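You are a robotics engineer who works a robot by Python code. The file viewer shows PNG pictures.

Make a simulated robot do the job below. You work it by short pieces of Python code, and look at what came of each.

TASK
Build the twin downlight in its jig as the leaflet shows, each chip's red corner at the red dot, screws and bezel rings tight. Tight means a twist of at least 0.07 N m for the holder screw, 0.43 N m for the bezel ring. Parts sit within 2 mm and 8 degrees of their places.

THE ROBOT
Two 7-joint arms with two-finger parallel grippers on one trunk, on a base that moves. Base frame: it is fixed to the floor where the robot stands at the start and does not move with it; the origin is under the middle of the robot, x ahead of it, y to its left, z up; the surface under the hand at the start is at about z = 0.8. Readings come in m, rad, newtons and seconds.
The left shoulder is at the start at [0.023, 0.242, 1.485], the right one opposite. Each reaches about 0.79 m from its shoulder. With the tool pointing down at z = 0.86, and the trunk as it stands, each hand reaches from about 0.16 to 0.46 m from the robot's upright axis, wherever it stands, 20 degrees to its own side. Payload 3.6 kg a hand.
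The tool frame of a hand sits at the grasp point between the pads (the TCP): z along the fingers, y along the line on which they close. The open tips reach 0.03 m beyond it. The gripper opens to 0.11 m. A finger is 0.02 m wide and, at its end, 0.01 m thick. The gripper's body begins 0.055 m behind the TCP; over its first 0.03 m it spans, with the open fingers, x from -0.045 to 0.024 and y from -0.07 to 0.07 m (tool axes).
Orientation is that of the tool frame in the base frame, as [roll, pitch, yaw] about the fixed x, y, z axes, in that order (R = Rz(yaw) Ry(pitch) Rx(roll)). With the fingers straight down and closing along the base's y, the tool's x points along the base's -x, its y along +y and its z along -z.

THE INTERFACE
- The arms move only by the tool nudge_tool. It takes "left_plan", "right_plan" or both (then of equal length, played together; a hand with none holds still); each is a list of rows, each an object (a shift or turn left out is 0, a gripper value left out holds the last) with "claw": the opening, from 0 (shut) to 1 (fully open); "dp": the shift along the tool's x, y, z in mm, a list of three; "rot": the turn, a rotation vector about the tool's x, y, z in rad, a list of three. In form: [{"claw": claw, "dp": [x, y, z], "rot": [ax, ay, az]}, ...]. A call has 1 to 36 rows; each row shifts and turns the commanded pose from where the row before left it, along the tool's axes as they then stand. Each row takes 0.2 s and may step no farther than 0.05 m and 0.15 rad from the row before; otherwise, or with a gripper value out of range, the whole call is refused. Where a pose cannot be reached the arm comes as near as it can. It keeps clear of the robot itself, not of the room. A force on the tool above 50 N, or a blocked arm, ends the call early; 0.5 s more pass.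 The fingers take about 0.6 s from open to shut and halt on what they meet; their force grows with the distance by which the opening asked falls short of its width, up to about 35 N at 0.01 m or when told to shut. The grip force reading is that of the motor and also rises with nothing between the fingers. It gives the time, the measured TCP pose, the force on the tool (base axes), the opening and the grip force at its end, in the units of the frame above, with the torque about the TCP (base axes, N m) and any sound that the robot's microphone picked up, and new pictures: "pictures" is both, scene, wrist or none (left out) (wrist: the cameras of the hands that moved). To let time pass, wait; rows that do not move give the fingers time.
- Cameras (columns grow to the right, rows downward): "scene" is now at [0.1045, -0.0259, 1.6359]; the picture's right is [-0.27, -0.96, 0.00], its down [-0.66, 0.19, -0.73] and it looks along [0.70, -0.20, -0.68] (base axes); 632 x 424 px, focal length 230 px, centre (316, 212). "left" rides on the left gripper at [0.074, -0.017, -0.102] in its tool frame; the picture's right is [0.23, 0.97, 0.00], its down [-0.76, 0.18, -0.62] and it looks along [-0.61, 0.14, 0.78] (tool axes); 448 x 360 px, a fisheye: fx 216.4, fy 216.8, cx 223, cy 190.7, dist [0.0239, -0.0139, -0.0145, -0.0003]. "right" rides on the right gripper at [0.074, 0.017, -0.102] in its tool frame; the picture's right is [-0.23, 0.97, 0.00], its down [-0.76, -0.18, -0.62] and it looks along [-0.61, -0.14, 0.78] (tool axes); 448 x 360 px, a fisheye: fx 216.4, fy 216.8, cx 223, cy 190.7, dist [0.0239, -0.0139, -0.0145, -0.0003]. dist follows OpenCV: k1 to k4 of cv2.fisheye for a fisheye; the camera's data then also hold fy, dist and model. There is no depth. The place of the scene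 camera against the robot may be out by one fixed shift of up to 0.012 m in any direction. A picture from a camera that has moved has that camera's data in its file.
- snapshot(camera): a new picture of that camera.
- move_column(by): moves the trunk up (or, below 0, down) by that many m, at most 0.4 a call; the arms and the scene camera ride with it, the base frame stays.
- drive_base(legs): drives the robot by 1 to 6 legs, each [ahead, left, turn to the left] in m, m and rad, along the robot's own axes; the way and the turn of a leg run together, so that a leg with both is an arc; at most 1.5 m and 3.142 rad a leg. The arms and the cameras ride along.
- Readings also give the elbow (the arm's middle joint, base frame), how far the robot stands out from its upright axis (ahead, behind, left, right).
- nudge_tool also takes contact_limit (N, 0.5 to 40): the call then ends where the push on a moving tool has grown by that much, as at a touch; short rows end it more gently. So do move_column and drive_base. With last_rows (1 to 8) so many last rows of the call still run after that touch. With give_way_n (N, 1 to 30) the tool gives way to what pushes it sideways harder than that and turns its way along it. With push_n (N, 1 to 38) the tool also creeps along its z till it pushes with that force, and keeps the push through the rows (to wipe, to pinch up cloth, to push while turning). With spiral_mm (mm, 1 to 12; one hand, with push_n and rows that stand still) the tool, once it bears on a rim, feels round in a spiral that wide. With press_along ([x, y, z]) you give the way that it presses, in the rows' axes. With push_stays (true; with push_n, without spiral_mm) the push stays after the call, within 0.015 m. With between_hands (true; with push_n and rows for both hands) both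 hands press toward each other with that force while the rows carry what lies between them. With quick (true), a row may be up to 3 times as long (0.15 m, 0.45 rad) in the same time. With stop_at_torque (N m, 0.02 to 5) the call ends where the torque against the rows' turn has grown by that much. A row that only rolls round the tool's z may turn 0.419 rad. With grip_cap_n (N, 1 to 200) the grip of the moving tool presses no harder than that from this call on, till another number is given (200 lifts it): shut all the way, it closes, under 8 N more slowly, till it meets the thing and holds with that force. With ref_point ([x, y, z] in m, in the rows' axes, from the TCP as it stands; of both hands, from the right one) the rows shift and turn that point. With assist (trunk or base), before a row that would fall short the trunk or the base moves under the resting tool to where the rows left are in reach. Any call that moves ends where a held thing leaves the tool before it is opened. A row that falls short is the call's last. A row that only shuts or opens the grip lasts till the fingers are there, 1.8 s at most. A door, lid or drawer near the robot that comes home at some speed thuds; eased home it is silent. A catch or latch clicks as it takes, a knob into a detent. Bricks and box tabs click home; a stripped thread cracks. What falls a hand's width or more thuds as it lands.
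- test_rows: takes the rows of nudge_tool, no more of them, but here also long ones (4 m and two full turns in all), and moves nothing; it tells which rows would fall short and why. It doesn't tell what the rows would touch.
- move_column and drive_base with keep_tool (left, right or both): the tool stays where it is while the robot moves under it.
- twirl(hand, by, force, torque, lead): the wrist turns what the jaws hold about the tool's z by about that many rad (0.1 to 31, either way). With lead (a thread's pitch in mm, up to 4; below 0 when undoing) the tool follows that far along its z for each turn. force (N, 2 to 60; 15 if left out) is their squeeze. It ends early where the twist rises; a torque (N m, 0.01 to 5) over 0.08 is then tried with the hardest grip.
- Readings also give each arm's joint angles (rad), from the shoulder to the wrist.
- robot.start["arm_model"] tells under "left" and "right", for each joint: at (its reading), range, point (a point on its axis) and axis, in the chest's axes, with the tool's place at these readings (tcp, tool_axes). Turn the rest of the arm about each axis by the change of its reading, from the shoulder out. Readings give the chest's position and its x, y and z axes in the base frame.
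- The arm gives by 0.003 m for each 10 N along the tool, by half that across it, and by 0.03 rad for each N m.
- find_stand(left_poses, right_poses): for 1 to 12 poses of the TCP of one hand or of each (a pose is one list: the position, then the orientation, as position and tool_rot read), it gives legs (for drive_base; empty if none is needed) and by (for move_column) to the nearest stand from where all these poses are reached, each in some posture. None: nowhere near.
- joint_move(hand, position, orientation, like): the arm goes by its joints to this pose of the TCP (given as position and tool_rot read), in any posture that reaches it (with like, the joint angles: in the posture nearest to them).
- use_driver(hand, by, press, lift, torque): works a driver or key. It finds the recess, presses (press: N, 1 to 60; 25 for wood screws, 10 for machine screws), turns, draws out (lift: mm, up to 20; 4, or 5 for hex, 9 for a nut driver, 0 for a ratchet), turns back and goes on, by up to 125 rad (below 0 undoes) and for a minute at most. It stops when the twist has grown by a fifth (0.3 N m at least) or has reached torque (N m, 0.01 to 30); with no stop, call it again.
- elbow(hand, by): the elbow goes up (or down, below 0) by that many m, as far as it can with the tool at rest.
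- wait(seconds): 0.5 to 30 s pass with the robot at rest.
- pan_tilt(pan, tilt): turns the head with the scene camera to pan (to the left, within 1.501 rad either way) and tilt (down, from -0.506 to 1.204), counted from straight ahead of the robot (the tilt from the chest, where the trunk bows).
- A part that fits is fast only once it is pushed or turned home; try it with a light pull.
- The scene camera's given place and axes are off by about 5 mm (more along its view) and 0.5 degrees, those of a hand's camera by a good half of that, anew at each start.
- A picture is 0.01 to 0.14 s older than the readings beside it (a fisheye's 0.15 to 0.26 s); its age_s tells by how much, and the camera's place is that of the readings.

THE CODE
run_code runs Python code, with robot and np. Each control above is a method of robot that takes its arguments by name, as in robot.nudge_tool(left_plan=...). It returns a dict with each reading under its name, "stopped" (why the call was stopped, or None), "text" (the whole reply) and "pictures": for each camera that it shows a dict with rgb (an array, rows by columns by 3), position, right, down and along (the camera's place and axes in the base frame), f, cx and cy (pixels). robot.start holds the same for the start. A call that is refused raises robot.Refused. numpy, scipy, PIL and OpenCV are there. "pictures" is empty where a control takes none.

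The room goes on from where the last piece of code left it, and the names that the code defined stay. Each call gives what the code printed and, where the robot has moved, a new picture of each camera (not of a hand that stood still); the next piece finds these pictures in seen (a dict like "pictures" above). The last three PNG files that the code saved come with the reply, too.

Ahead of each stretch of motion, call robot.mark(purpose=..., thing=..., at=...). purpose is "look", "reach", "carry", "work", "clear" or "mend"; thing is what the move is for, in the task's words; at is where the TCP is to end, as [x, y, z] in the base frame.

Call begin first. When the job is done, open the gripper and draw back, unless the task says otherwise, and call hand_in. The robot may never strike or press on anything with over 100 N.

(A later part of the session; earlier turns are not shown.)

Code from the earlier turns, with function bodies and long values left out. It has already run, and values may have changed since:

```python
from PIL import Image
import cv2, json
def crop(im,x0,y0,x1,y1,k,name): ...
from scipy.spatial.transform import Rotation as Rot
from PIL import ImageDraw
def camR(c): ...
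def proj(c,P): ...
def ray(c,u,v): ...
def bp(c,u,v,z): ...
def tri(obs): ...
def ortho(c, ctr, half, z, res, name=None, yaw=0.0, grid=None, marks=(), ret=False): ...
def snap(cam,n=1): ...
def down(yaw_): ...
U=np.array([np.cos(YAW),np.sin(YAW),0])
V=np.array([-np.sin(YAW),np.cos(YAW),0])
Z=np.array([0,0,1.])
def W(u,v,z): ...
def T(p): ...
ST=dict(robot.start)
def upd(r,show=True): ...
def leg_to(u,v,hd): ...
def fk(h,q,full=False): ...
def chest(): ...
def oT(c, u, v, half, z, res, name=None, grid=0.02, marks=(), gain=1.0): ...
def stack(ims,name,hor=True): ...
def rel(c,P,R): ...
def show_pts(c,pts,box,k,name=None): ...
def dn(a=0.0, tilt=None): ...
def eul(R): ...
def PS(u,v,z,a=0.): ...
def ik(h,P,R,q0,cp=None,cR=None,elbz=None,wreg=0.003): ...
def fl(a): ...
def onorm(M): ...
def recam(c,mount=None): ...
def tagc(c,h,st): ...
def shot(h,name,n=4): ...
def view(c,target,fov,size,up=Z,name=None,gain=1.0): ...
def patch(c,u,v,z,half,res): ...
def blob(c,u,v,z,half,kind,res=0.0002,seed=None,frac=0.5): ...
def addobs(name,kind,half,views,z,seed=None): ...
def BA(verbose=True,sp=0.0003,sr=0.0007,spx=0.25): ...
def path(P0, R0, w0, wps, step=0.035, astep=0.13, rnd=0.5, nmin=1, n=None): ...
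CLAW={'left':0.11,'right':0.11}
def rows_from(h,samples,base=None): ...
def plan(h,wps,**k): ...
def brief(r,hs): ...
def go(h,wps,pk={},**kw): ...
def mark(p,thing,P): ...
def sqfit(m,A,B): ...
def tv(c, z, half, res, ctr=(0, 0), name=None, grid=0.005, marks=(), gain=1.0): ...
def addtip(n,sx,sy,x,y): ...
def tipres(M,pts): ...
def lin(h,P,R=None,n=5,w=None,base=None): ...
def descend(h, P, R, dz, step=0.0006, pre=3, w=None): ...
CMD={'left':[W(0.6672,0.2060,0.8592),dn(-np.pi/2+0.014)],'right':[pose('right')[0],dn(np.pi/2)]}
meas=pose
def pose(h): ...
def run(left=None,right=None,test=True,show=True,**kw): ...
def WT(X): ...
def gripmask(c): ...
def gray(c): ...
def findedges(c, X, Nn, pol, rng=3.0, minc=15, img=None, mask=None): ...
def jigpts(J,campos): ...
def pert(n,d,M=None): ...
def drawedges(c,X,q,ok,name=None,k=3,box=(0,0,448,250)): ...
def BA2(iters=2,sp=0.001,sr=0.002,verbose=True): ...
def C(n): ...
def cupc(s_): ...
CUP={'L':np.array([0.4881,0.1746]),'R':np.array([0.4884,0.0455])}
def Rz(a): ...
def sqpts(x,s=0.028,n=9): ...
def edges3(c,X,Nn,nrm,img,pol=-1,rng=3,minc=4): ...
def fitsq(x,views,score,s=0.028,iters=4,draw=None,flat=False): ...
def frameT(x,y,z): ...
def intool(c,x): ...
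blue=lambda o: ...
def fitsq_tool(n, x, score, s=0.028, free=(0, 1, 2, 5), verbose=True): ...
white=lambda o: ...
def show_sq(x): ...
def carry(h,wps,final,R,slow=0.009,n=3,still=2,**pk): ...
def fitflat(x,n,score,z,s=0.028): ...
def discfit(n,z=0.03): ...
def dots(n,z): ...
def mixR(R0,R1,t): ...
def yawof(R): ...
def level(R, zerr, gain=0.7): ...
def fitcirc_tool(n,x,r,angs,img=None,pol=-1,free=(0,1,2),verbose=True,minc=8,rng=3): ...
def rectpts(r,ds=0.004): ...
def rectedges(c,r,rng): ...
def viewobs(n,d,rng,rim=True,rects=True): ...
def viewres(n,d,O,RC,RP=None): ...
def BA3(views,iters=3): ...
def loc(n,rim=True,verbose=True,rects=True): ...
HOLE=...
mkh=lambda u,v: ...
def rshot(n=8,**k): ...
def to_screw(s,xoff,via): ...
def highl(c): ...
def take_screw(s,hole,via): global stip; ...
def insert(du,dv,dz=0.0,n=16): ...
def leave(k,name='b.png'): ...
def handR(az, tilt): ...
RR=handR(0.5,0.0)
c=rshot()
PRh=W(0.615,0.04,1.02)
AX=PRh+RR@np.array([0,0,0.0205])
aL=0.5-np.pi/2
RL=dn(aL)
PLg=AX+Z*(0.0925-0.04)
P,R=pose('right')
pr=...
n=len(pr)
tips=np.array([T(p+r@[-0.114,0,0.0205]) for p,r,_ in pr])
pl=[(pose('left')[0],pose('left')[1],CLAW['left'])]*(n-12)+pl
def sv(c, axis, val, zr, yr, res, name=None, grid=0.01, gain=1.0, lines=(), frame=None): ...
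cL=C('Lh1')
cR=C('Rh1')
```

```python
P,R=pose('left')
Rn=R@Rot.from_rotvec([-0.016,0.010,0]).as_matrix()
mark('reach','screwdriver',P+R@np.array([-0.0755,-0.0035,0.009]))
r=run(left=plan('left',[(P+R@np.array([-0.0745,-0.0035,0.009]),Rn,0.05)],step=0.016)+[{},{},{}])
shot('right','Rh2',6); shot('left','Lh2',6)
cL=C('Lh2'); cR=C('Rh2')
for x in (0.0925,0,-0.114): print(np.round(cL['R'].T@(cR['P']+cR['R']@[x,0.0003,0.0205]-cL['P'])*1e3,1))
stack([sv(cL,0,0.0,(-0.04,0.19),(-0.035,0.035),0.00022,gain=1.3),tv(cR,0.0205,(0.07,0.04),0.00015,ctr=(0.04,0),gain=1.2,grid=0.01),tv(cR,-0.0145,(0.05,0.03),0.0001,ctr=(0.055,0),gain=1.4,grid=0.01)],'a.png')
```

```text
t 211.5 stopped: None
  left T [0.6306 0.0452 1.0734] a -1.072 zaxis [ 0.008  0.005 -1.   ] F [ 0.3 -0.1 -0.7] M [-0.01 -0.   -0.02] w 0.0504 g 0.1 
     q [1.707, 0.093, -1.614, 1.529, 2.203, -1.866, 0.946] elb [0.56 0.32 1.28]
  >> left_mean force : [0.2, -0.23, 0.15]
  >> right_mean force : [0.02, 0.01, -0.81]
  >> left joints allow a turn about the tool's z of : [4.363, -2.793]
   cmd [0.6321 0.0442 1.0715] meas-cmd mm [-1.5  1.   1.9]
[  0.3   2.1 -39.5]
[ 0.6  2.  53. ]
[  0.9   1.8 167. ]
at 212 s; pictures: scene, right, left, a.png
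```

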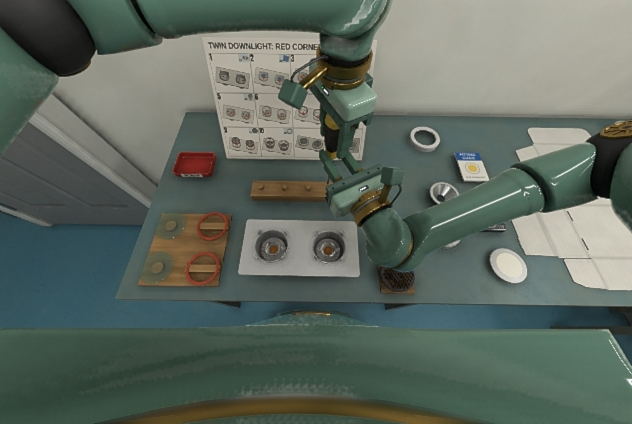

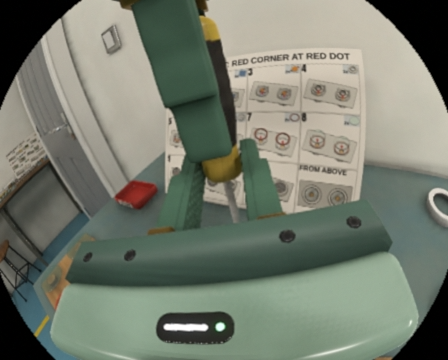

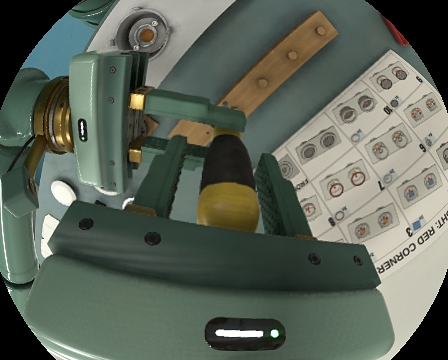

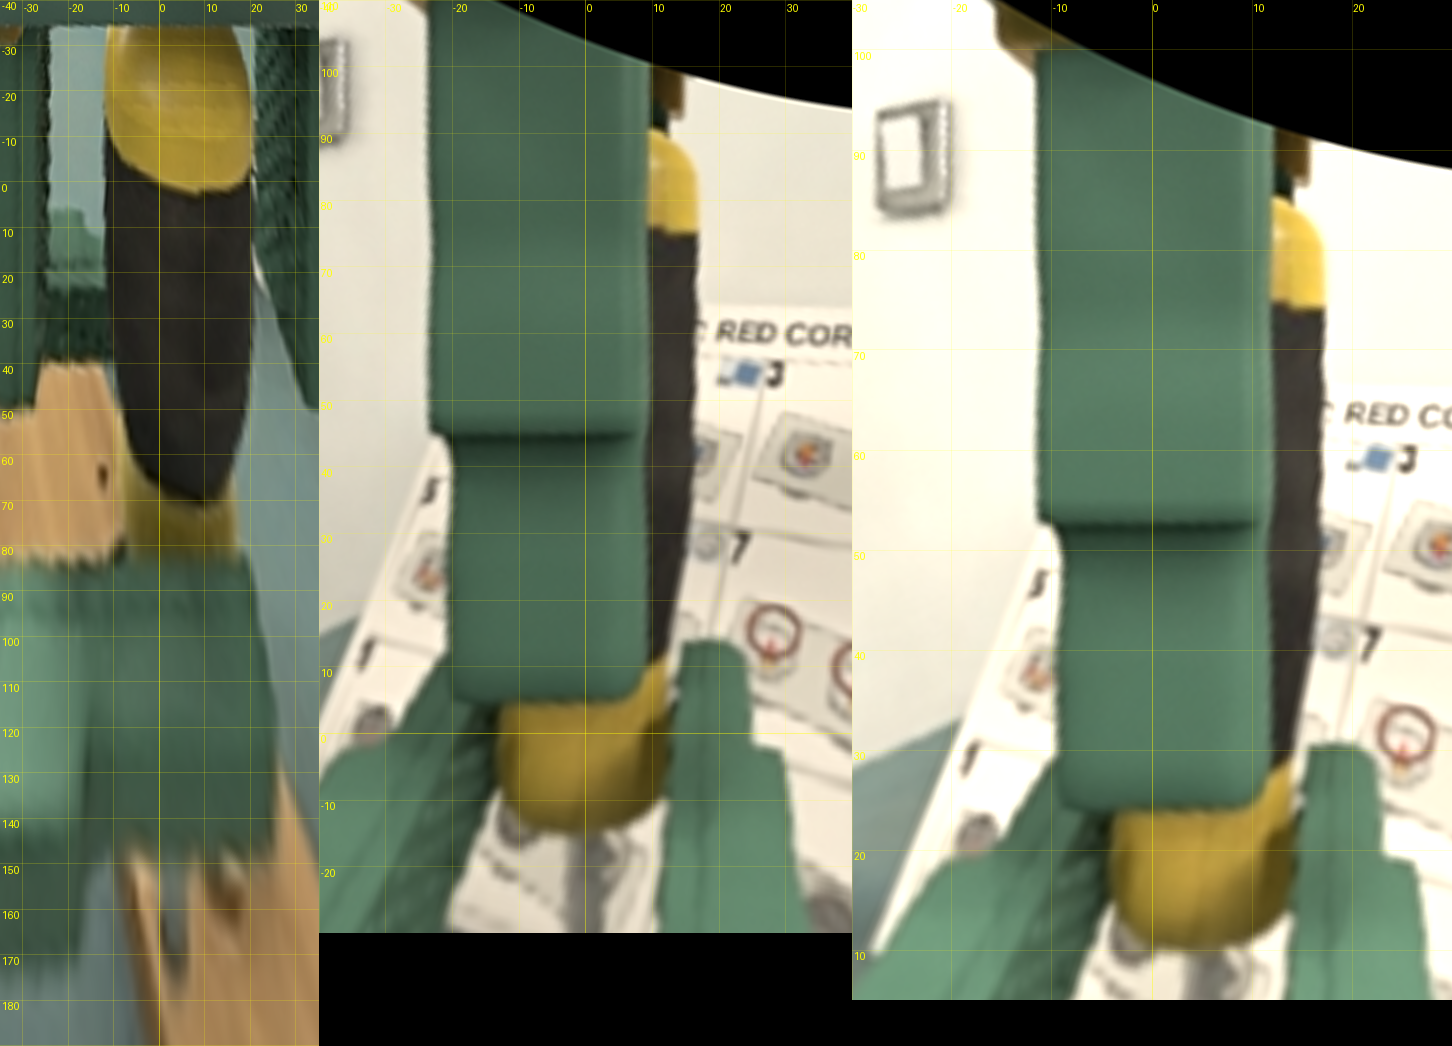

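```python
P,R=pose('left')
Rn=R@Rot.from_rotvec([0.004,0.004,0]).as_matrix()
r=run(left=rows_from('left',lin('left',P+R@np.array([0.0009,0.0035,0.0]),Rn,2,w=0.042))+[{},{},{}])
shot('right','Rh3',6); shot('left','Lh3',6)
cL=C('Lh3'); cR=C('Rh3')
for x in (0.0925,0,-0.114): print(np.round(cL['R'].T@(cR['P']+cR['R']@[x,0.0003,0.0205]-cL['P'])*1e3,1))
stack([sv(cL,0,0.0,(-0.04,0.19),(-0.035,0.035),0.00022,gain=1.3),tv(cR,-0.0105,(0.05,0.03),0.0001,ctr=(0.055,0),gain=1.4,grid=0.005)],'a.png')
```

```text
t 212.8 stopped: None
  left T [0.6337 0.0481 1.0739] a -1.072 zaxis [ 0.008  0.005 -1.   ] F [-0.8  0.2  0.5] M [-0.04 -0.01  0.01] w 0.0423 g 0.0 
     q [1.702, 0.099, -1.614, 1.525, 2.201, -1.868, 0.935] elb [0.56 0.33 1.27]
  >> left_mean force : [-0.4, 0.01, 0.34]
  >> right_mean force : [0.07, 0.03, -0.71]
  >> left joints allow a turn about the tool's z of : [4.363, -2.793]
   cmd [0.6347 0.0467 1.0716] meas-cmd mm [-1.1  1.5  2.3]
[ -0.7  -1.9 -39.1]
[-0.5 -2.2 53.4]
[ -0.2  -2.5 167.4]
at 213 s; pictures: scene, left, a.png
```

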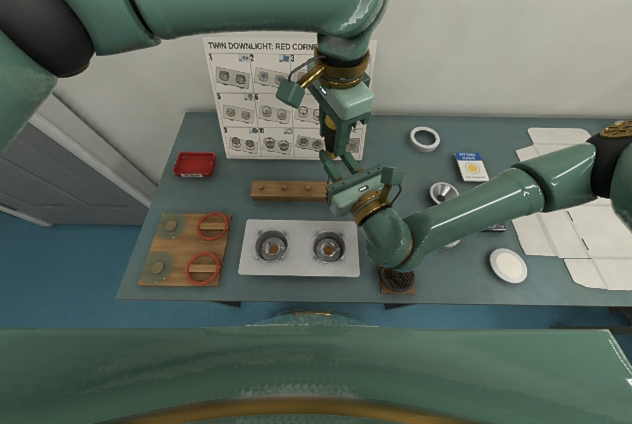

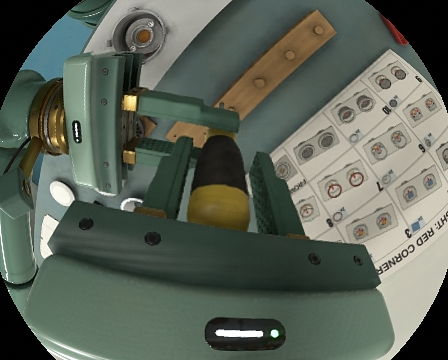

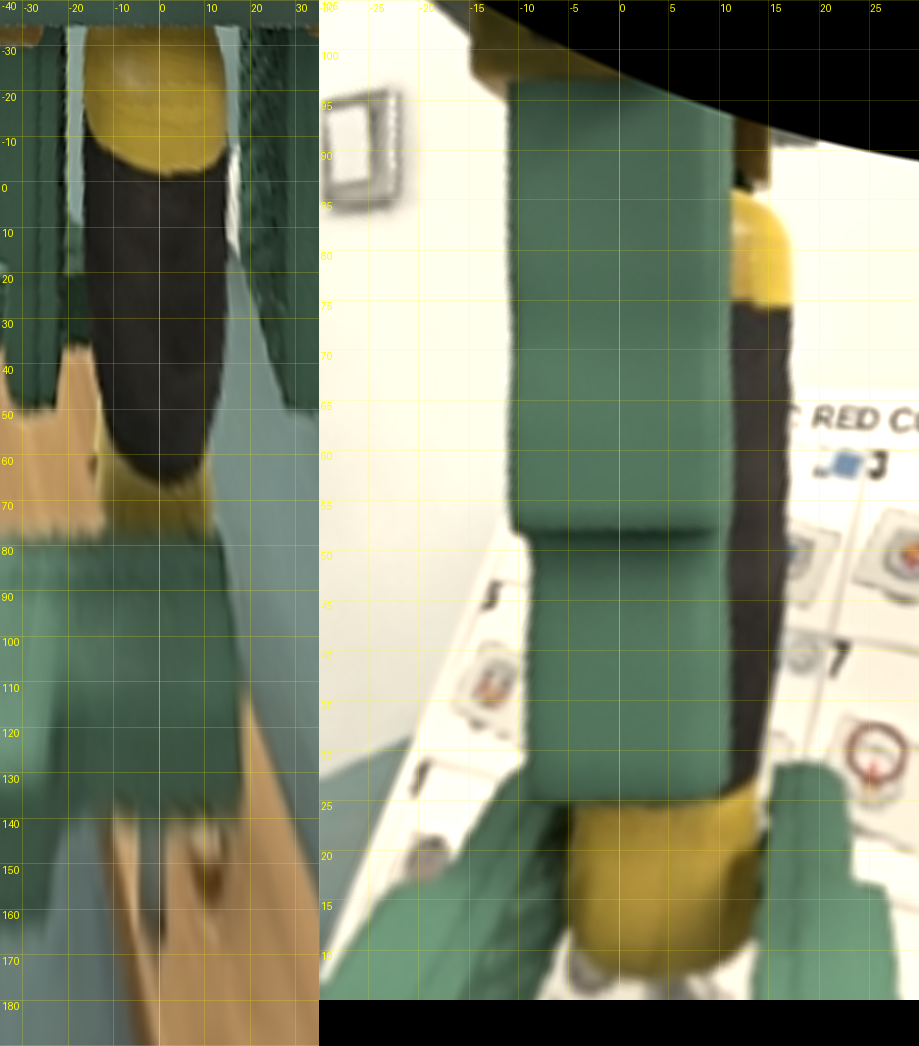

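```python
cl=shot('left','Lh4',6); cr=shot('right','Rh4',6); cs=snap('scene',4)
stack([Image.fromarray(cl['rgb']).resize((896,720)),Image.fromarray(cr['rgb']).resize((896,720))],'a.png')
Image.fromarray(cs['rgb']).resize((1264,848)).save('b.png')
```

```text
at 213 s; pictures: a.png, b.png
```

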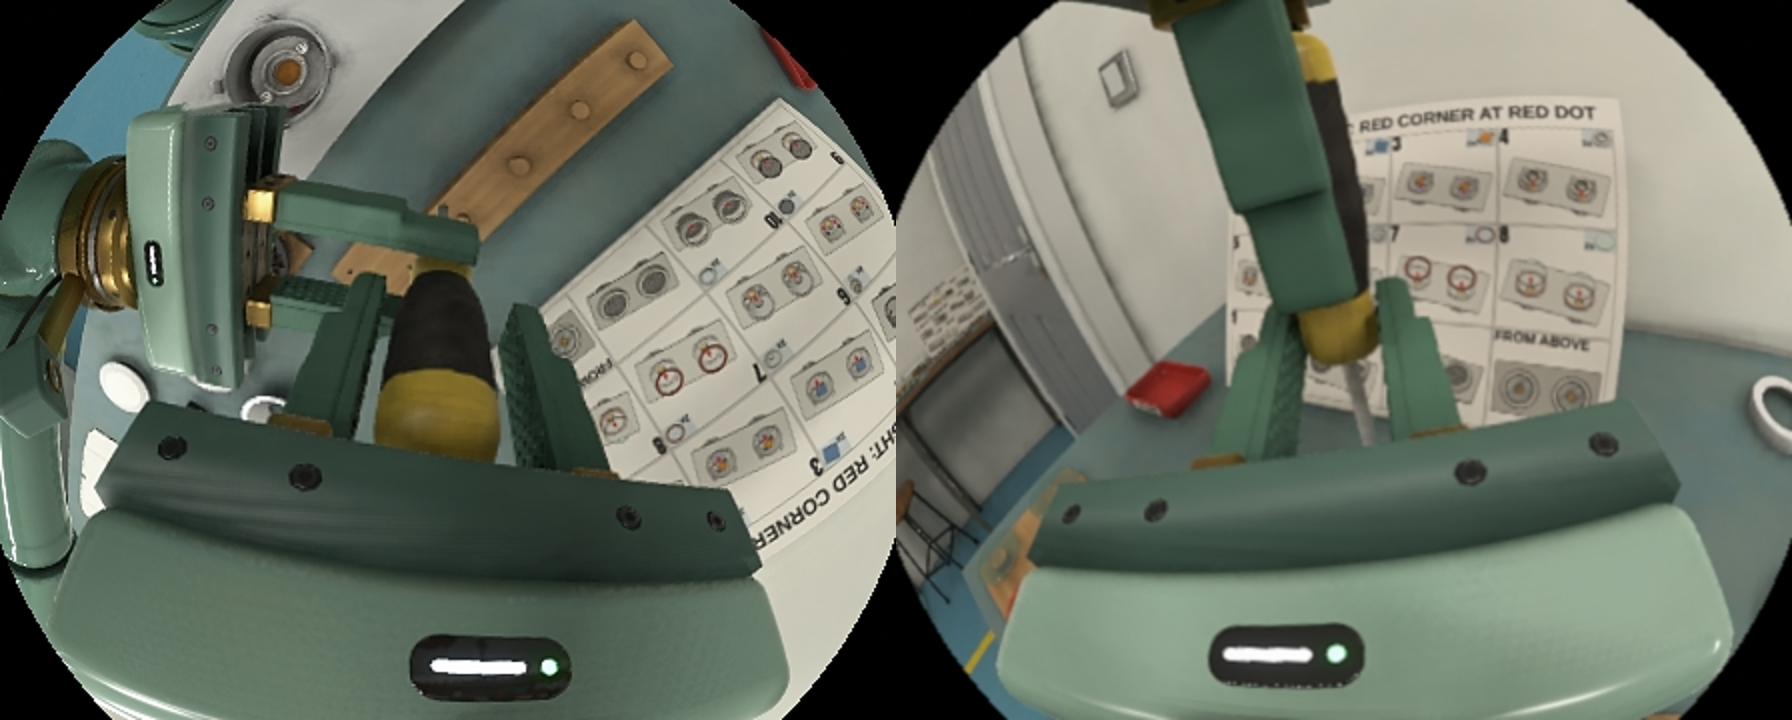

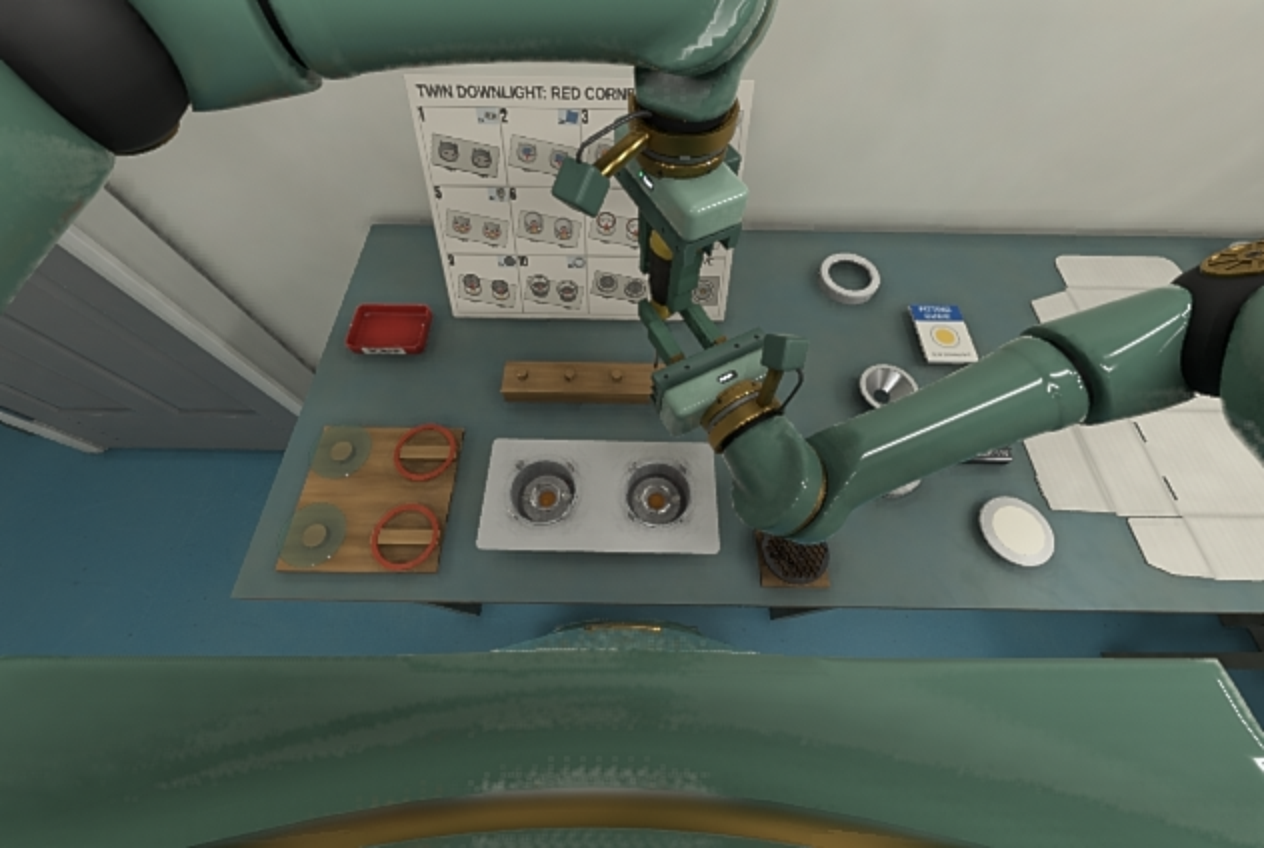

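```python
mark('reach','screwdriver',pose('left')[0])
r=run(left=[{'dp':[0,-0.5,0],'claw':0.0},{},{},{},{}],grip_cap_n=200)
for h in('left','right'): print(h,ST[h+'_contact_force'],ST[h+'_wrist_torque'],ST[h+'_gripper_width'],ST[h+'_grip_force'])
```

```text
t 214.1 stopped: None
  left T [0.634  0.049  1.0739] a -1.072 zaxis [ 0.006  0.007 -1.   ] F [-1.7 -0.4 -0.1] M [-0.02  0.07  0.04] w 0.0289 g 35.0 
     q [1.703, 0.099, -1.613, 1.52, 2.204, -1.868, 0.932] elb [0.56 0.33 1.27]
  >> left_mean force : [-1.63, -0.07, 0.2]
  >> right_mean force : [1.33, -0.19, -0.8]
  >> left joints allow a turn about the tool's z of : [4.363, -2.793]
   cmd [0.6343 0.0464 1.0716] meas-cmd mm [-0.3  2.6  2.3]
left [-1.7, 0.1, -0.1] [0.0, 0.07, 0.04] 0.0289 35.0
right [1.1, 0.4, 0.4] [0.03, -0.02, -0.01] 0.0261 34.9
at 214 s; pictures: scene, right, left
```

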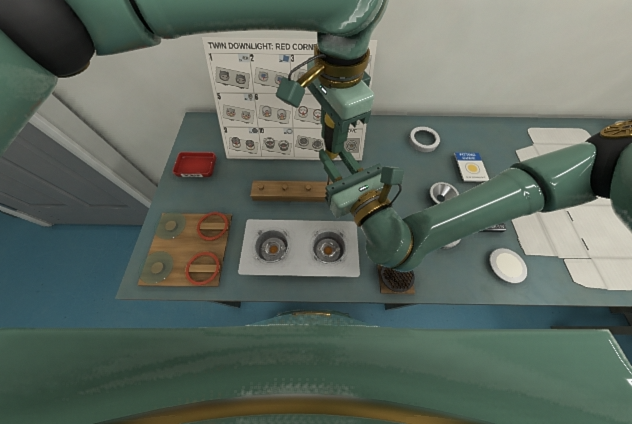

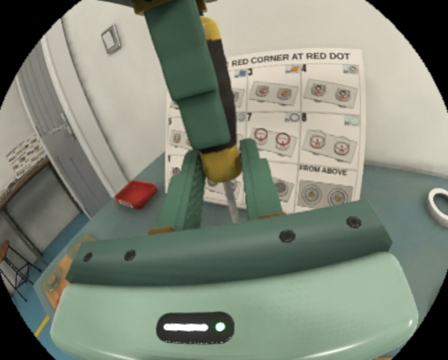

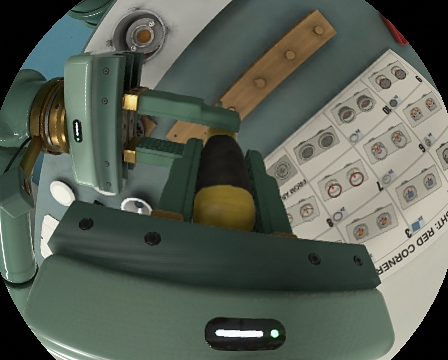

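```python
P,R=pose('right')
P1=P-R[:,2]*0.05; P2=W(0.548,-0.035,1.02)
mark('clear','screwdriver',P2)
rows=[{'claw':0.06/0.11},{}]
CLAW['right']=0.06
rows+=plan('right',[(P1,R,0.06),(P2,R,0.075)],step=0.025)+[{},{}]
r=run(right=rows)
cr=shot('right','Rh5',8); cl=shot('left','Lh5',8)
print(ST['left_gripper_width'],ST['left_contact_force'])
fr=(cl['P'],cl['R'])
a=sv(cr,1,0.0,(-0.06,0.19),(-0.03,0.03),0.00025,frame=fr)
b=sv(cl,0,0.0,(-0.06,0.19),(-0.03,0.03),0.00025)
stack([a,b],'a.png')
```

```text
t 216.5 stopped: None
  right T [ 0.5474 -0.0353  1.021 ] a 0.619 zaxis [0.882 0.471 0.007] F [-0.1 -0.  -0.7] M [ 0.   -0.01  0.  ] w 0.0747 g 0.0 
     q [1.194, 0.843, -2.257, 2.384, -0.595, -1.681, -0.696] elb [ 0.45 -0.38  1.14]
  >> left_mean force : [-0.09, 0.06, -0.03]
  >> right_mean force : [-0.45, -0.1, 0.44]
  >> right joints allow a turn about the tool's z of : [6.283, -2.618]
   cmd [ 0.548 -0.035  1.02 ] meas-cmd mm [-0.6 -0.3  1. ]
0.0289 [0.4, -0.5, 0.3]
at 217 s; pictures: scene, right, a.png
```

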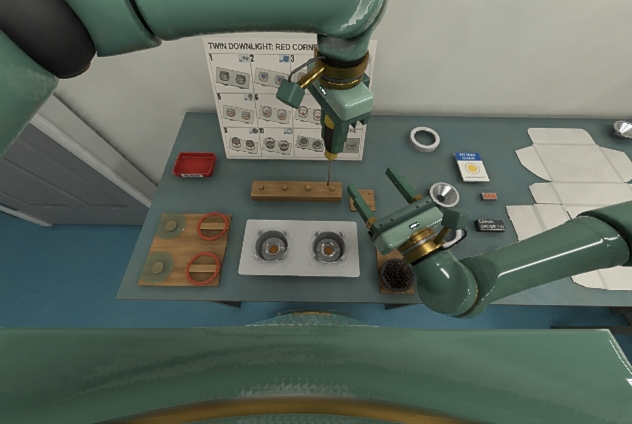

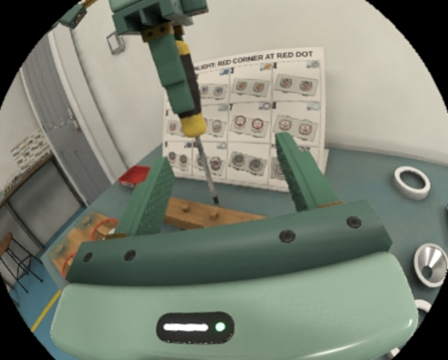

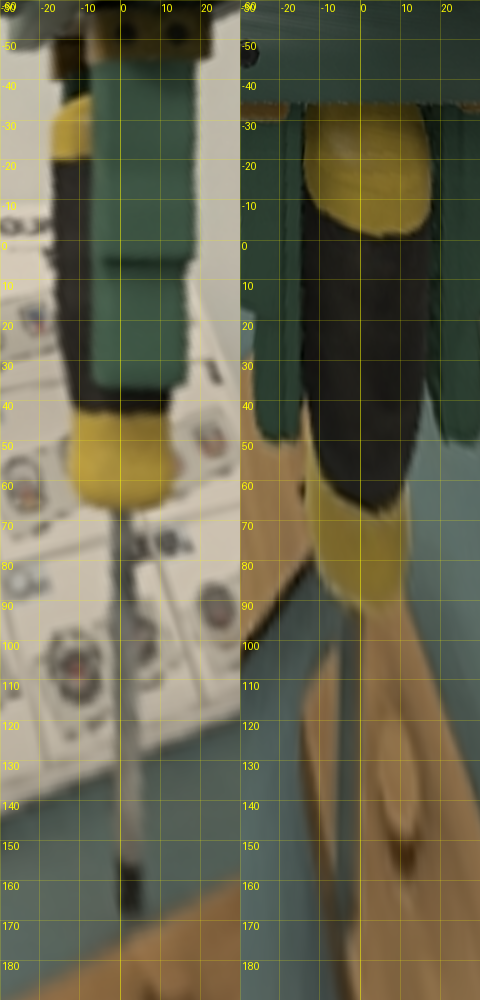

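```python
a=sv(cr,1,0.0,(0.10,0.185),(-0.02,0.02),0.0001,frame=fr,grid=0.005)
b=sv(cl,0,0.002,(0.08,0.2),(-0.02,0.02),0.00014,grid=0.005,gain=1.5)
cs=snap('scene',12)
stack([a,b],'a.png')
crop(cl['rgb'],180,90,260,190,9,'b.png')
print(proj(cl,cl['P']+cl['R']@np.array([0.002,0,0.168])))
print(T(cl['R'][:,2]), T(pose('left')[1][:,2]))
```

```text
[222.71313617 100.62495701]
[ 0.007385    0.00858254 -0.9999359 ] [ 0.00381848  0.01803821 -0.99983001]
at 217 s; pictures: a.png, b.png
```

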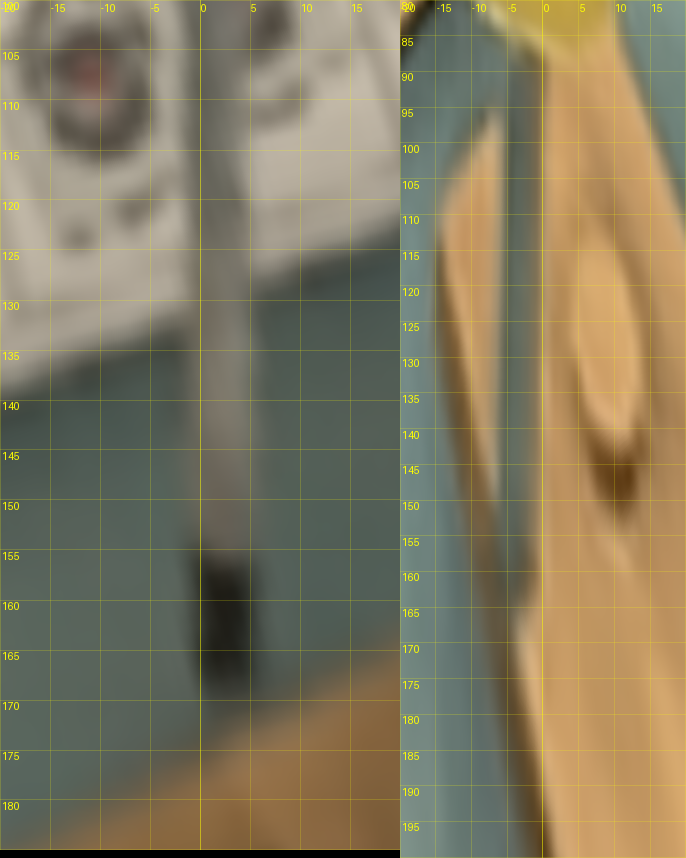

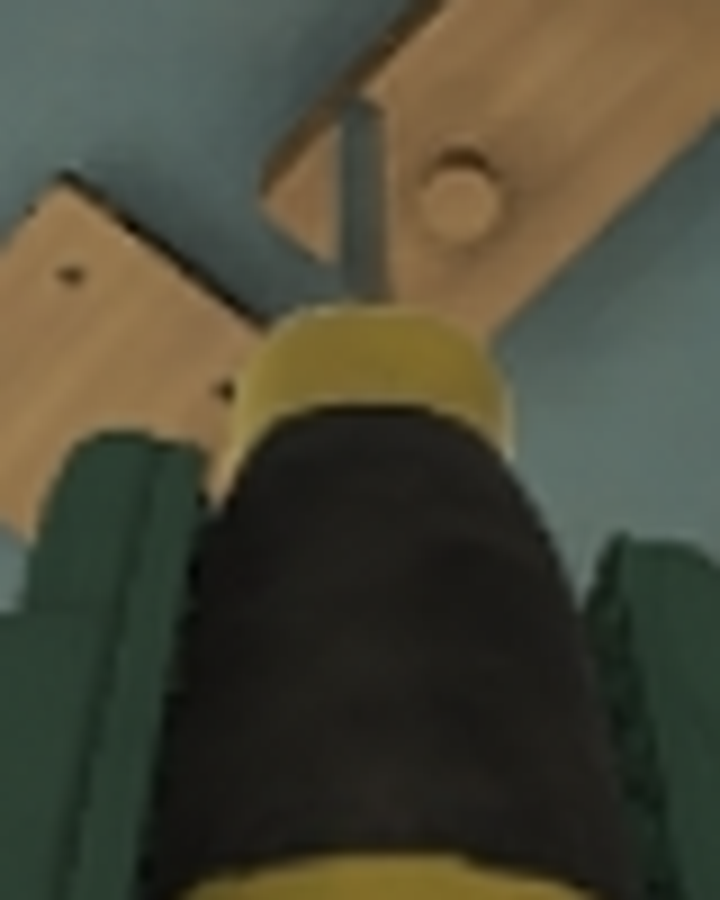

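```python
TIP=np.array([0.002,-0.003,0.1685])
aL=-1.2
Rl=level(dn(aL),-Z+0.003*U-0.008*V,1.0)
print(T(Rl[:,2]))
def tcp_for(key,z,R): return W(HOLE[key][0],HOLE[key][1],z)-R@TIP
Pl=tcp_for('LL',0.871,dn(aL))-0.0015*V-0.002*Z
Pup=Pl.copy(); Pup[2]=1.075
P,R=pose('right'); PARKR=W(0.565,-0.20,1.02)
rr=plan('right',[(PARKR,R)],step=0.03)
ll=[{},{}]+plan('left',[(Pup,Rl),(Pl,Rl)],step=0.025)+[{},{}]
print(T(Pl),len(rr),len(ll))
mark('carry','screwdriver to the first holder screw',Pl)
r=run(left=ll,right=rr)
shot('left','Ld1',8); c=loc('Ld1')
crop(c['rgb'],170,50,280,160,8,'a.png')
```

```text
[-0.00299996  0.0079999  -0.9999635 ]
[0.49162083 0.194323   1.0375    ] 7 15
t 219.6 stopped: None
  left T [0.4901 0.1989 1.0389] a -1.199 zaxis [ 0.003 -0.001 -1.   ] F [-0.5  0.  -0.3] M [ 0.04  0.02 -0.01] w 0.0289 g 34.4 
     q [1.635, 0.637, -1.677, 2.386, 2.033, -1.817, 1.114] elb [0.51 0.49 1.25]
  right T [ 0.5612 -0.2003  1.0214] a 1.017 zaxis [0.882 0.471 0.006] F [-0.   0.7  0.4] M [-0.01  0.03  0.03] w 0.0747 g 0.1 
     q [1.189, 1.484, -2.161, 2.269, -1.285, -1.082, -0.332] elb [ 0.29 -0.47  1.22]
  >> left_mean force : [0.48, -0.05, -0.03]
  >> right_mean force : [0.1, -0.05, 0.13]
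  >> left joints allow a turn about the tool's z of : [4.712, -2.094]
  >> right joints allow a turn about the tool's z of : [3.316, -2.618]
   cmd [0.4916 0.1943 1.0375] meas-cmd mm [-1.5  4.6  1.4]
   cmd [ 0.565 -0.2    1.02 ] meas-cmd mm [-3.8 -0.3  1.4]
Ld1 true TCP [0.4899 0.1988 1.0374] +- [0.26 0.28 0.3 ] corr [-0.2 -0.2 -1.5  0.5 -2.6  4.2] zaxis [ 0.0057 -0.0004 -1.    ] a -1.1944 {'jig': 133, 'block': 0, 'rack': 70, 'lboard': 2} res 0.15
at 220 s; pictures: scene, right, left, a.png
```

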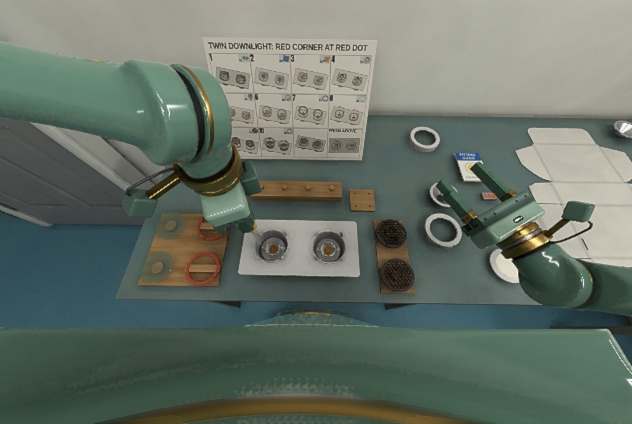

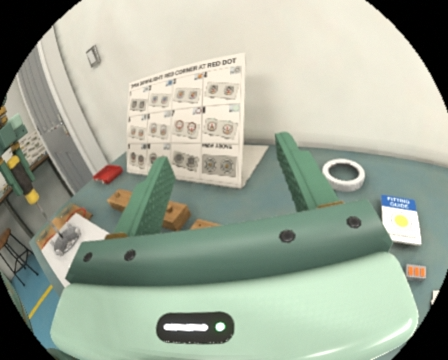

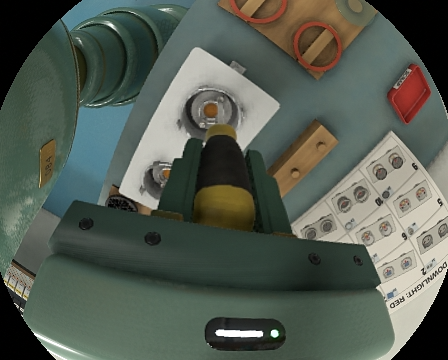

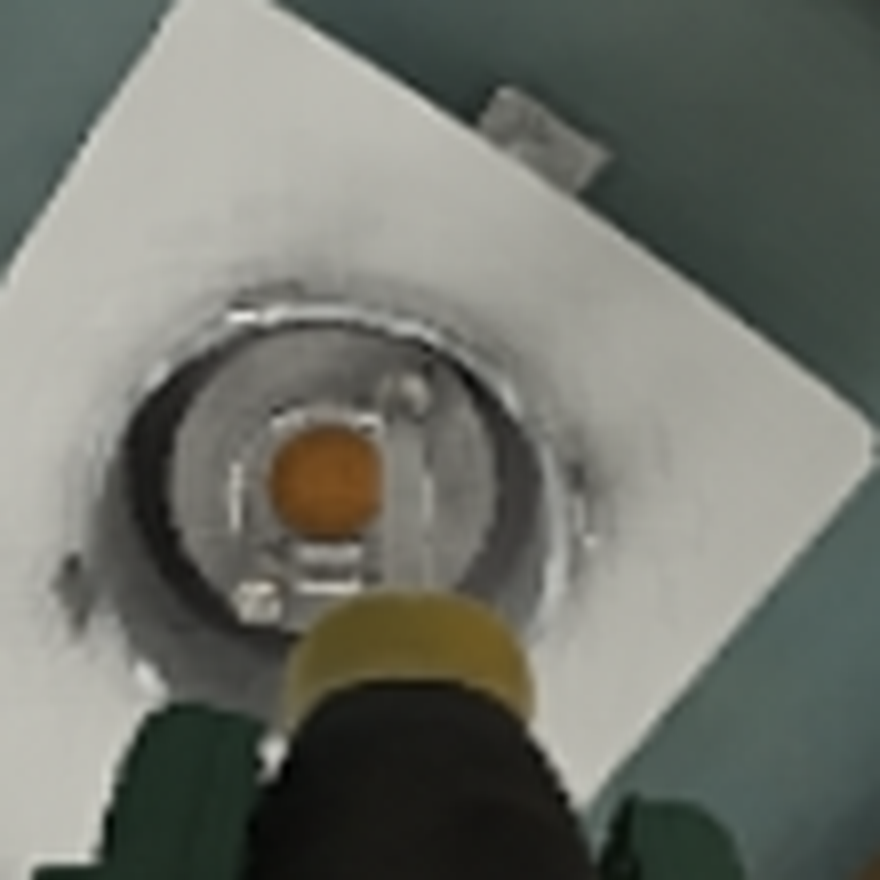

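```python
tipw=c['P']+c['R']@TIP
print('tip',np.round(T(tipw),4),'hole',HOLE['LL'], proj(c,tipw), proj(c,W(*HOLE['LL'],0.857)))
print('bp tip',T(bp(c,219.8,101.0,tipw[2])))
print('bp head',T(bp(c,220.1,98.5,0.857)),T(bp(c,170+260/8-.5,50+600/8-.5,0.857)),HOLE['LR'])
shot('right','Rd1',12); cr=loc('Rd1',rim=False)
fr=(c['P'],c['R'])
cs=snap('scene',12)
Rb=np.stack([U,-V,-Z],1)
a=sv(cr,1,0.0,(-0.14,0.02),(-0.03,0.03),0.0002,frame=(W(*HOLE['LL'],0.857),Rb),gain=1.0)
b=sv(c,0,0.0,(-0.14,0.02),(-0.03,0.03),0.0002,frame=(W(*HOLE['LL'],0.857),dn(aL)),gain=1.2)
stack([a,b],'a.png')
```

```text
tip [0.4874 0.1995 0.8688] hole [0.4881 0.1966] [220.35995311 100.00563425] [219.64697602  99.70745398]
bp tip [0.48751571 0.19799074 0.86884956]
bp head [0.48764991 0.19829407 0.857     ] [0.48796413 0.1539934  0.857     ] [0.488  0.1526]
Rd1 true TCP [ 0.5595 -0.2015  1.0204] +- [0.72 0.63 0.8 ] corr [-1.7 -1.2 -1.  -2.   2.1  0.2] zaxis [0.8819 0.4713 0.0031] a 1.1956 {'jig': 44, 'block': 0, 'rack': 46, 'lboard': 0} res 0.18
at 220 s; pictures: a.png
```

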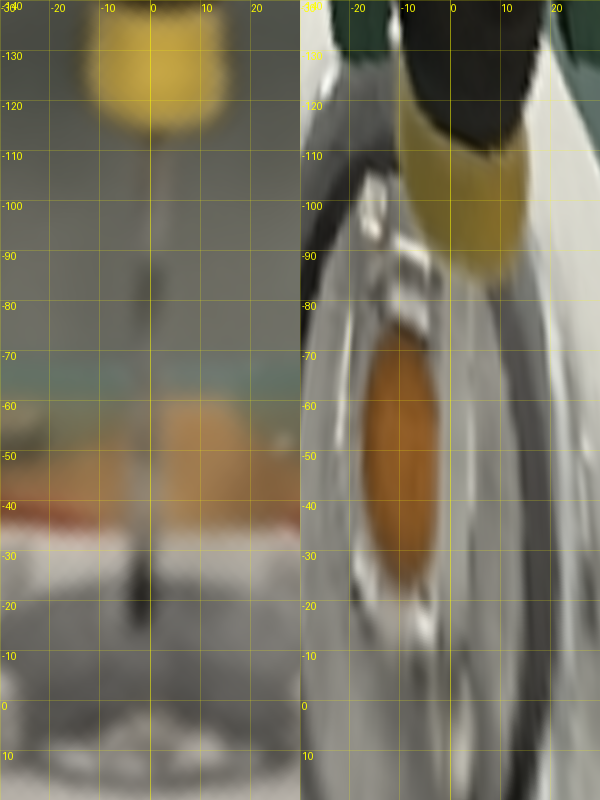

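```python
im=c['f32']; m=((im[...,0]-im[...,2])>50); m[:95]=0; m[125:]=0; m[:,:195]=0; m[:,219:]=0
ys,xs=np.nonzero(m); print(xs.mean(),ys.mean(),len(xs),T(bp(c,xs.mean(),ys.mean(),0.846)),CUP)
oT(c,0.488,0.175,0.045,0.857,0.0001,'a.png',grid=0.01,marks=[(*HOLE['LL'],0.004),(*HOLE['LR'],0.004)],gain=1.2)
```

```text
210.44615384615383 109.7 130 [0.48735517 0.17510172 0.846     ] {'L': array([0.4881, 0.1746]), 'R': array([0.4884, 0.0455])}
at 220 s; pictures: a.png
```

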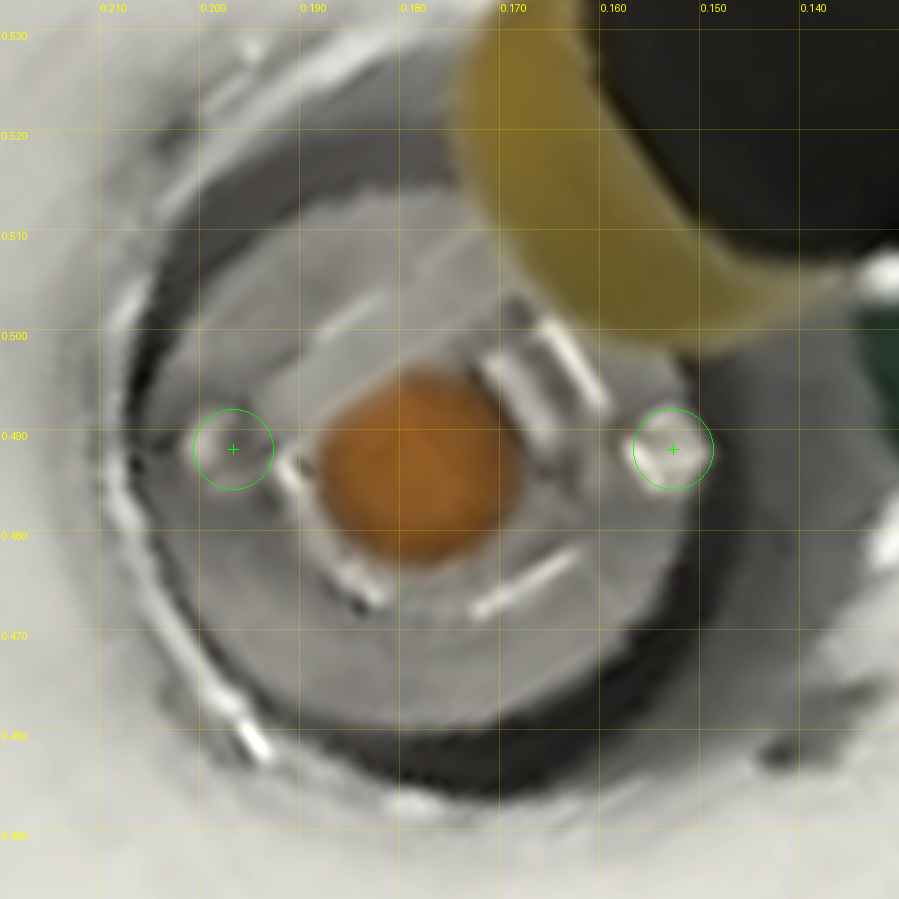

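```python
P,R=pose('left'); P1=P-0.001*V+0.0004*U-0.006*Z
mark('work','holder screw 1',P1)
run(left=rows_from('left',lin('left',P1,R,2))+[{}])
r=robot.use_driver(hand='left',by=125,press=10,lift=4,torque=0.12)
print(r['text']); upd(r,False); CMD['left']=list(meas('left'))
```

```text
t 220.5 stopped: None
  left T [0.491  0.1966 1.0325] a -1.200 zaxis [ 0.003 -0.001 -1.   ] F [-0.6 -0.2  0.2] M [ 0.02 -0.02  0.03] w 0.0289 g 35.0 
     q [1.62, 0.627, -1.686, 2.379, 2.011, -1.812, 1.115] elb [0.51 0.48 1.25]
  >> left joints allow a turn about the tool's z of : [4.712, -2.094]
   cmd [0.492  0.1933 1.0315] meas-cmd mm [-1.1  3.3  1. ]
time: 275.9
left_position: [0.5263, 0.0465, 1.0261]
left_tool_rot: [3.122, 0.011, -1.954]
left_contact_force: [-0.1, 0.0, 0.0]
left_wrist_torque: [-0.01, 0.0, 0.04]
left_gripper_width: 0.0292
left_grip_force: 34.7
left_joint angles: [1.515, 0.63, -1.604, 2.367, 2.047, -1.929, -2.447]
left_elbow: [0.6286, 0.3142, 1.2213]
right_position: [0.478, -0.3558, 1.0209]
right_tool_rot: [-0.58, -1.563, -2.367]
right_contact_force: [0.9, -0.1, -0.4]
right_wrist_torque: [-0.01, 0.02, -0.01]
right_gripper_width: 0.0747
right_grip_force: 0.0
right_joint angles: [1.189, 1.485, -2.161, 2.269, -1.285, -1.082, -0.333]
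right_elbow: [0.1402, -0.5335, 1.2208]
trunk travel left (down, up): [-0.375, 0.388]
robot x, y, heading: [0.2107, 0.0251, -0.287]
stands out: [0.411, 0.316, 0.462, 0.619]
chest position: [0.2408, 0.0098, 1.2615]
chest axes: [[0.9557, -0.2805, -0.0889], [0.2816, 0.9595, 0.0001], [0.0853, -0.0251, 0.996]]
head pan, tilt: [0.0, 1.101]
turned: 11.065
at 276 s; pictures: scene, right, left
```

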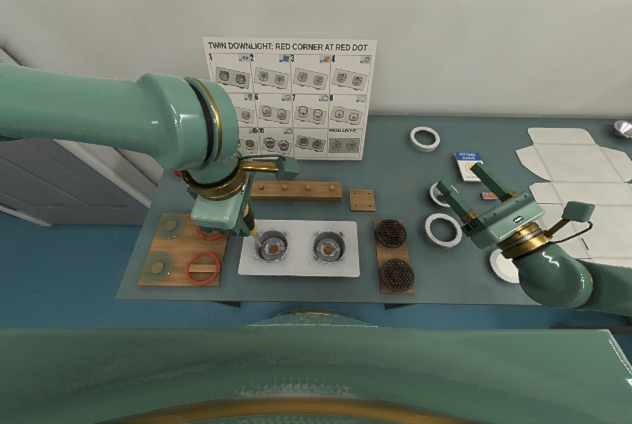

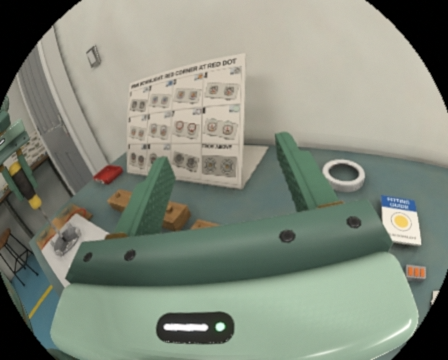

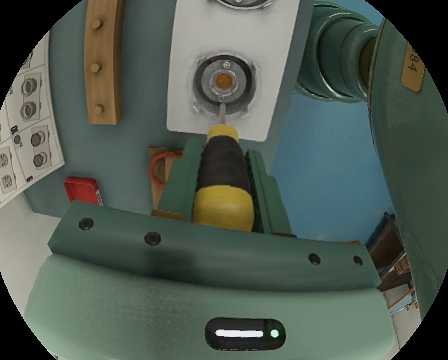

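```python
print({k:v for k,v in r.items() if k not in robot.start})
shot('left','Ld2',8); c=loc('Ld2')
tipw=c['P']+c['R']@TIP
print('tip',np.round(T(tipw),4),'hole',HOLE['LL'])
shot('right','Rd2',12); cr=loc('Rd2',rim=False)
a=sv(cr,1,0.0,(-0.14,0.02),(-0.03,0.03),0.0002,frame=(W(*HOLE['LL'],0.857),Rb),gain=1.0)
b=oT(c,0.488,0.18,0.04,0.855,0.0001,grid=0.01,marks=[(*HOLE['LL'],0.004),(*HOLE['LR'],0.004)],gain=1.2)
stack([a,b],'a.png')
```

```text
{'turned': 11.065}
Ld2 true TCP [0.4895 0.1975 1.0256] +- [0.21 0.29 0.2 ] corr [-0.2 -1.  -0.5  2.5  2.1  3.8] zaxis [-0.0207  0.0151 -0.9997] a 1.4883 {'jig': 126, 'block': 0, 'rack': 102, 'lboard': 0} res 0.15
tip [0.4888 0.1978 0.8571] hole [0.4881 0.1966]
Rd2 true TCP [ 0.5599 -0.201   1.0205] +- [0.72 0.64 0.79] corr [-1.3 -0.7 -0.4 -2.   0.8 -0.3] zaxis [0.8817 0.4717 0.0048] a 1.0287 {'jig': 44, 'block': 0, 'rack': 45, 'lboard': 0} res 0.19
at 276 s; pictures: a.png
```

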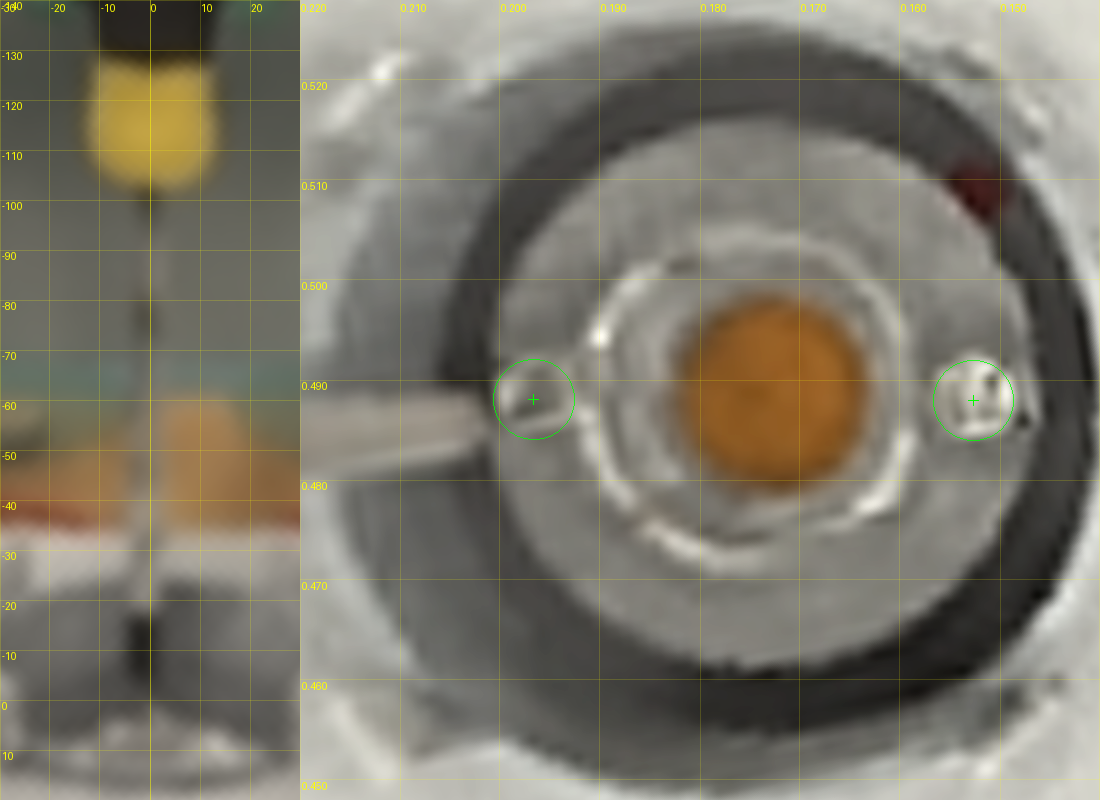

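```python
import datetime
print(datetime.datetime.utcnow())
def drive(tq=0.12):
    r=robot.use_driver(hand='left',by=125,press=10,lift=4,torque=tq)
    upd(r,False); CMD['left']=list(meas('left'))
    P,R=meas('left')
    print('t',r['time'],'stopped',r['stopped'],{k:v for k,v in r.items() if k not in robot.start},'tip',np.round(T(P+R@TIP),4),'z',np.round(T(R[:,2]),3),'a %.2f'%yawof(R),'q7',r['left_joint angles'][6],'w',r['left_gripper_width'],'F',r['left_contact_force'],'M',r['left_wrist_torque'])
    return r
r=drive()
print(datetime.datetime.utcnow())
```

```text
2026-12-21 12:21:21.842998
t 329.9 stopped None {'turned': 16.371} tip [0.4925 0.1977 0.8553] z [-0.012  0.014 -1.   ] a 1.53 q7 -2.512 w 0.0292 F [-0.1, 0.2, -0.7] M [-0.02, 0.02, 0.04]
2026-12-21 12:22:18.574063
at 330 s; pictures: scene
```

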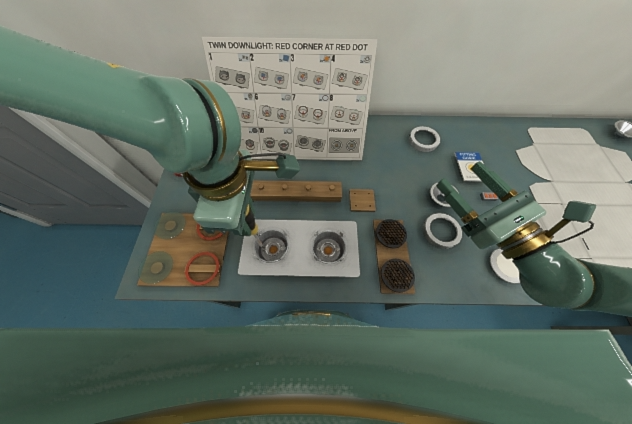

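```python
ND=[3]
def dlook(key,right=True):
    n='Ld%d'%ND[0]; m='Rd%d'%ND[0]; ND[0]+=1
    shot('left',n,8); c=loc(n)
    tipw=c['P']+c['R']@TIP
    print('tip',np.round(T(tipw),4),'hole',HOLE[key])
    shot('right',m,12); cr=loc(m,rim=False,verbose=False)
    a=sv(cr,1,0.0,(-0.14,0.02),(-0.03,0.03),0.0002,frame=(W(*HOLE[key],0.857),Rb),gain=1.0)
    cu=CUP[key[0]]
    b=oT(c,cu[0],cu[1],0.04,0.853,0.0001,grid=0.01,marks=[(*HOLE[key[0]+'L'],0.004),(*HOLE[key[0]+'R'],0.004)],gain=1.2)
    d=sv(c,0,0.002,(0.06,0.2),(-0.02,0.02),0.000175,grid=0.005,gain=1.2)
    stack([a,b,d],'a.png'); return c
c=dlook('LL')
```

```text
Ld3 true TCP [0.4904 0.1967 1.0216] +- [0.2  0.29 0.19] corr [-1.2 -0.8 -2.2  1.9  3.7  6.5] zaxis [-0.0158  0.0153 -0.9998] a 1.5341 {'jig': 128, 'block': 0, 'rack': 98, 'lboard': 0} res 0.14
tip [0.4907 0.1972 0.8531] hole [0.4881 0.1966]
at 330 s; pictures: a.png
```

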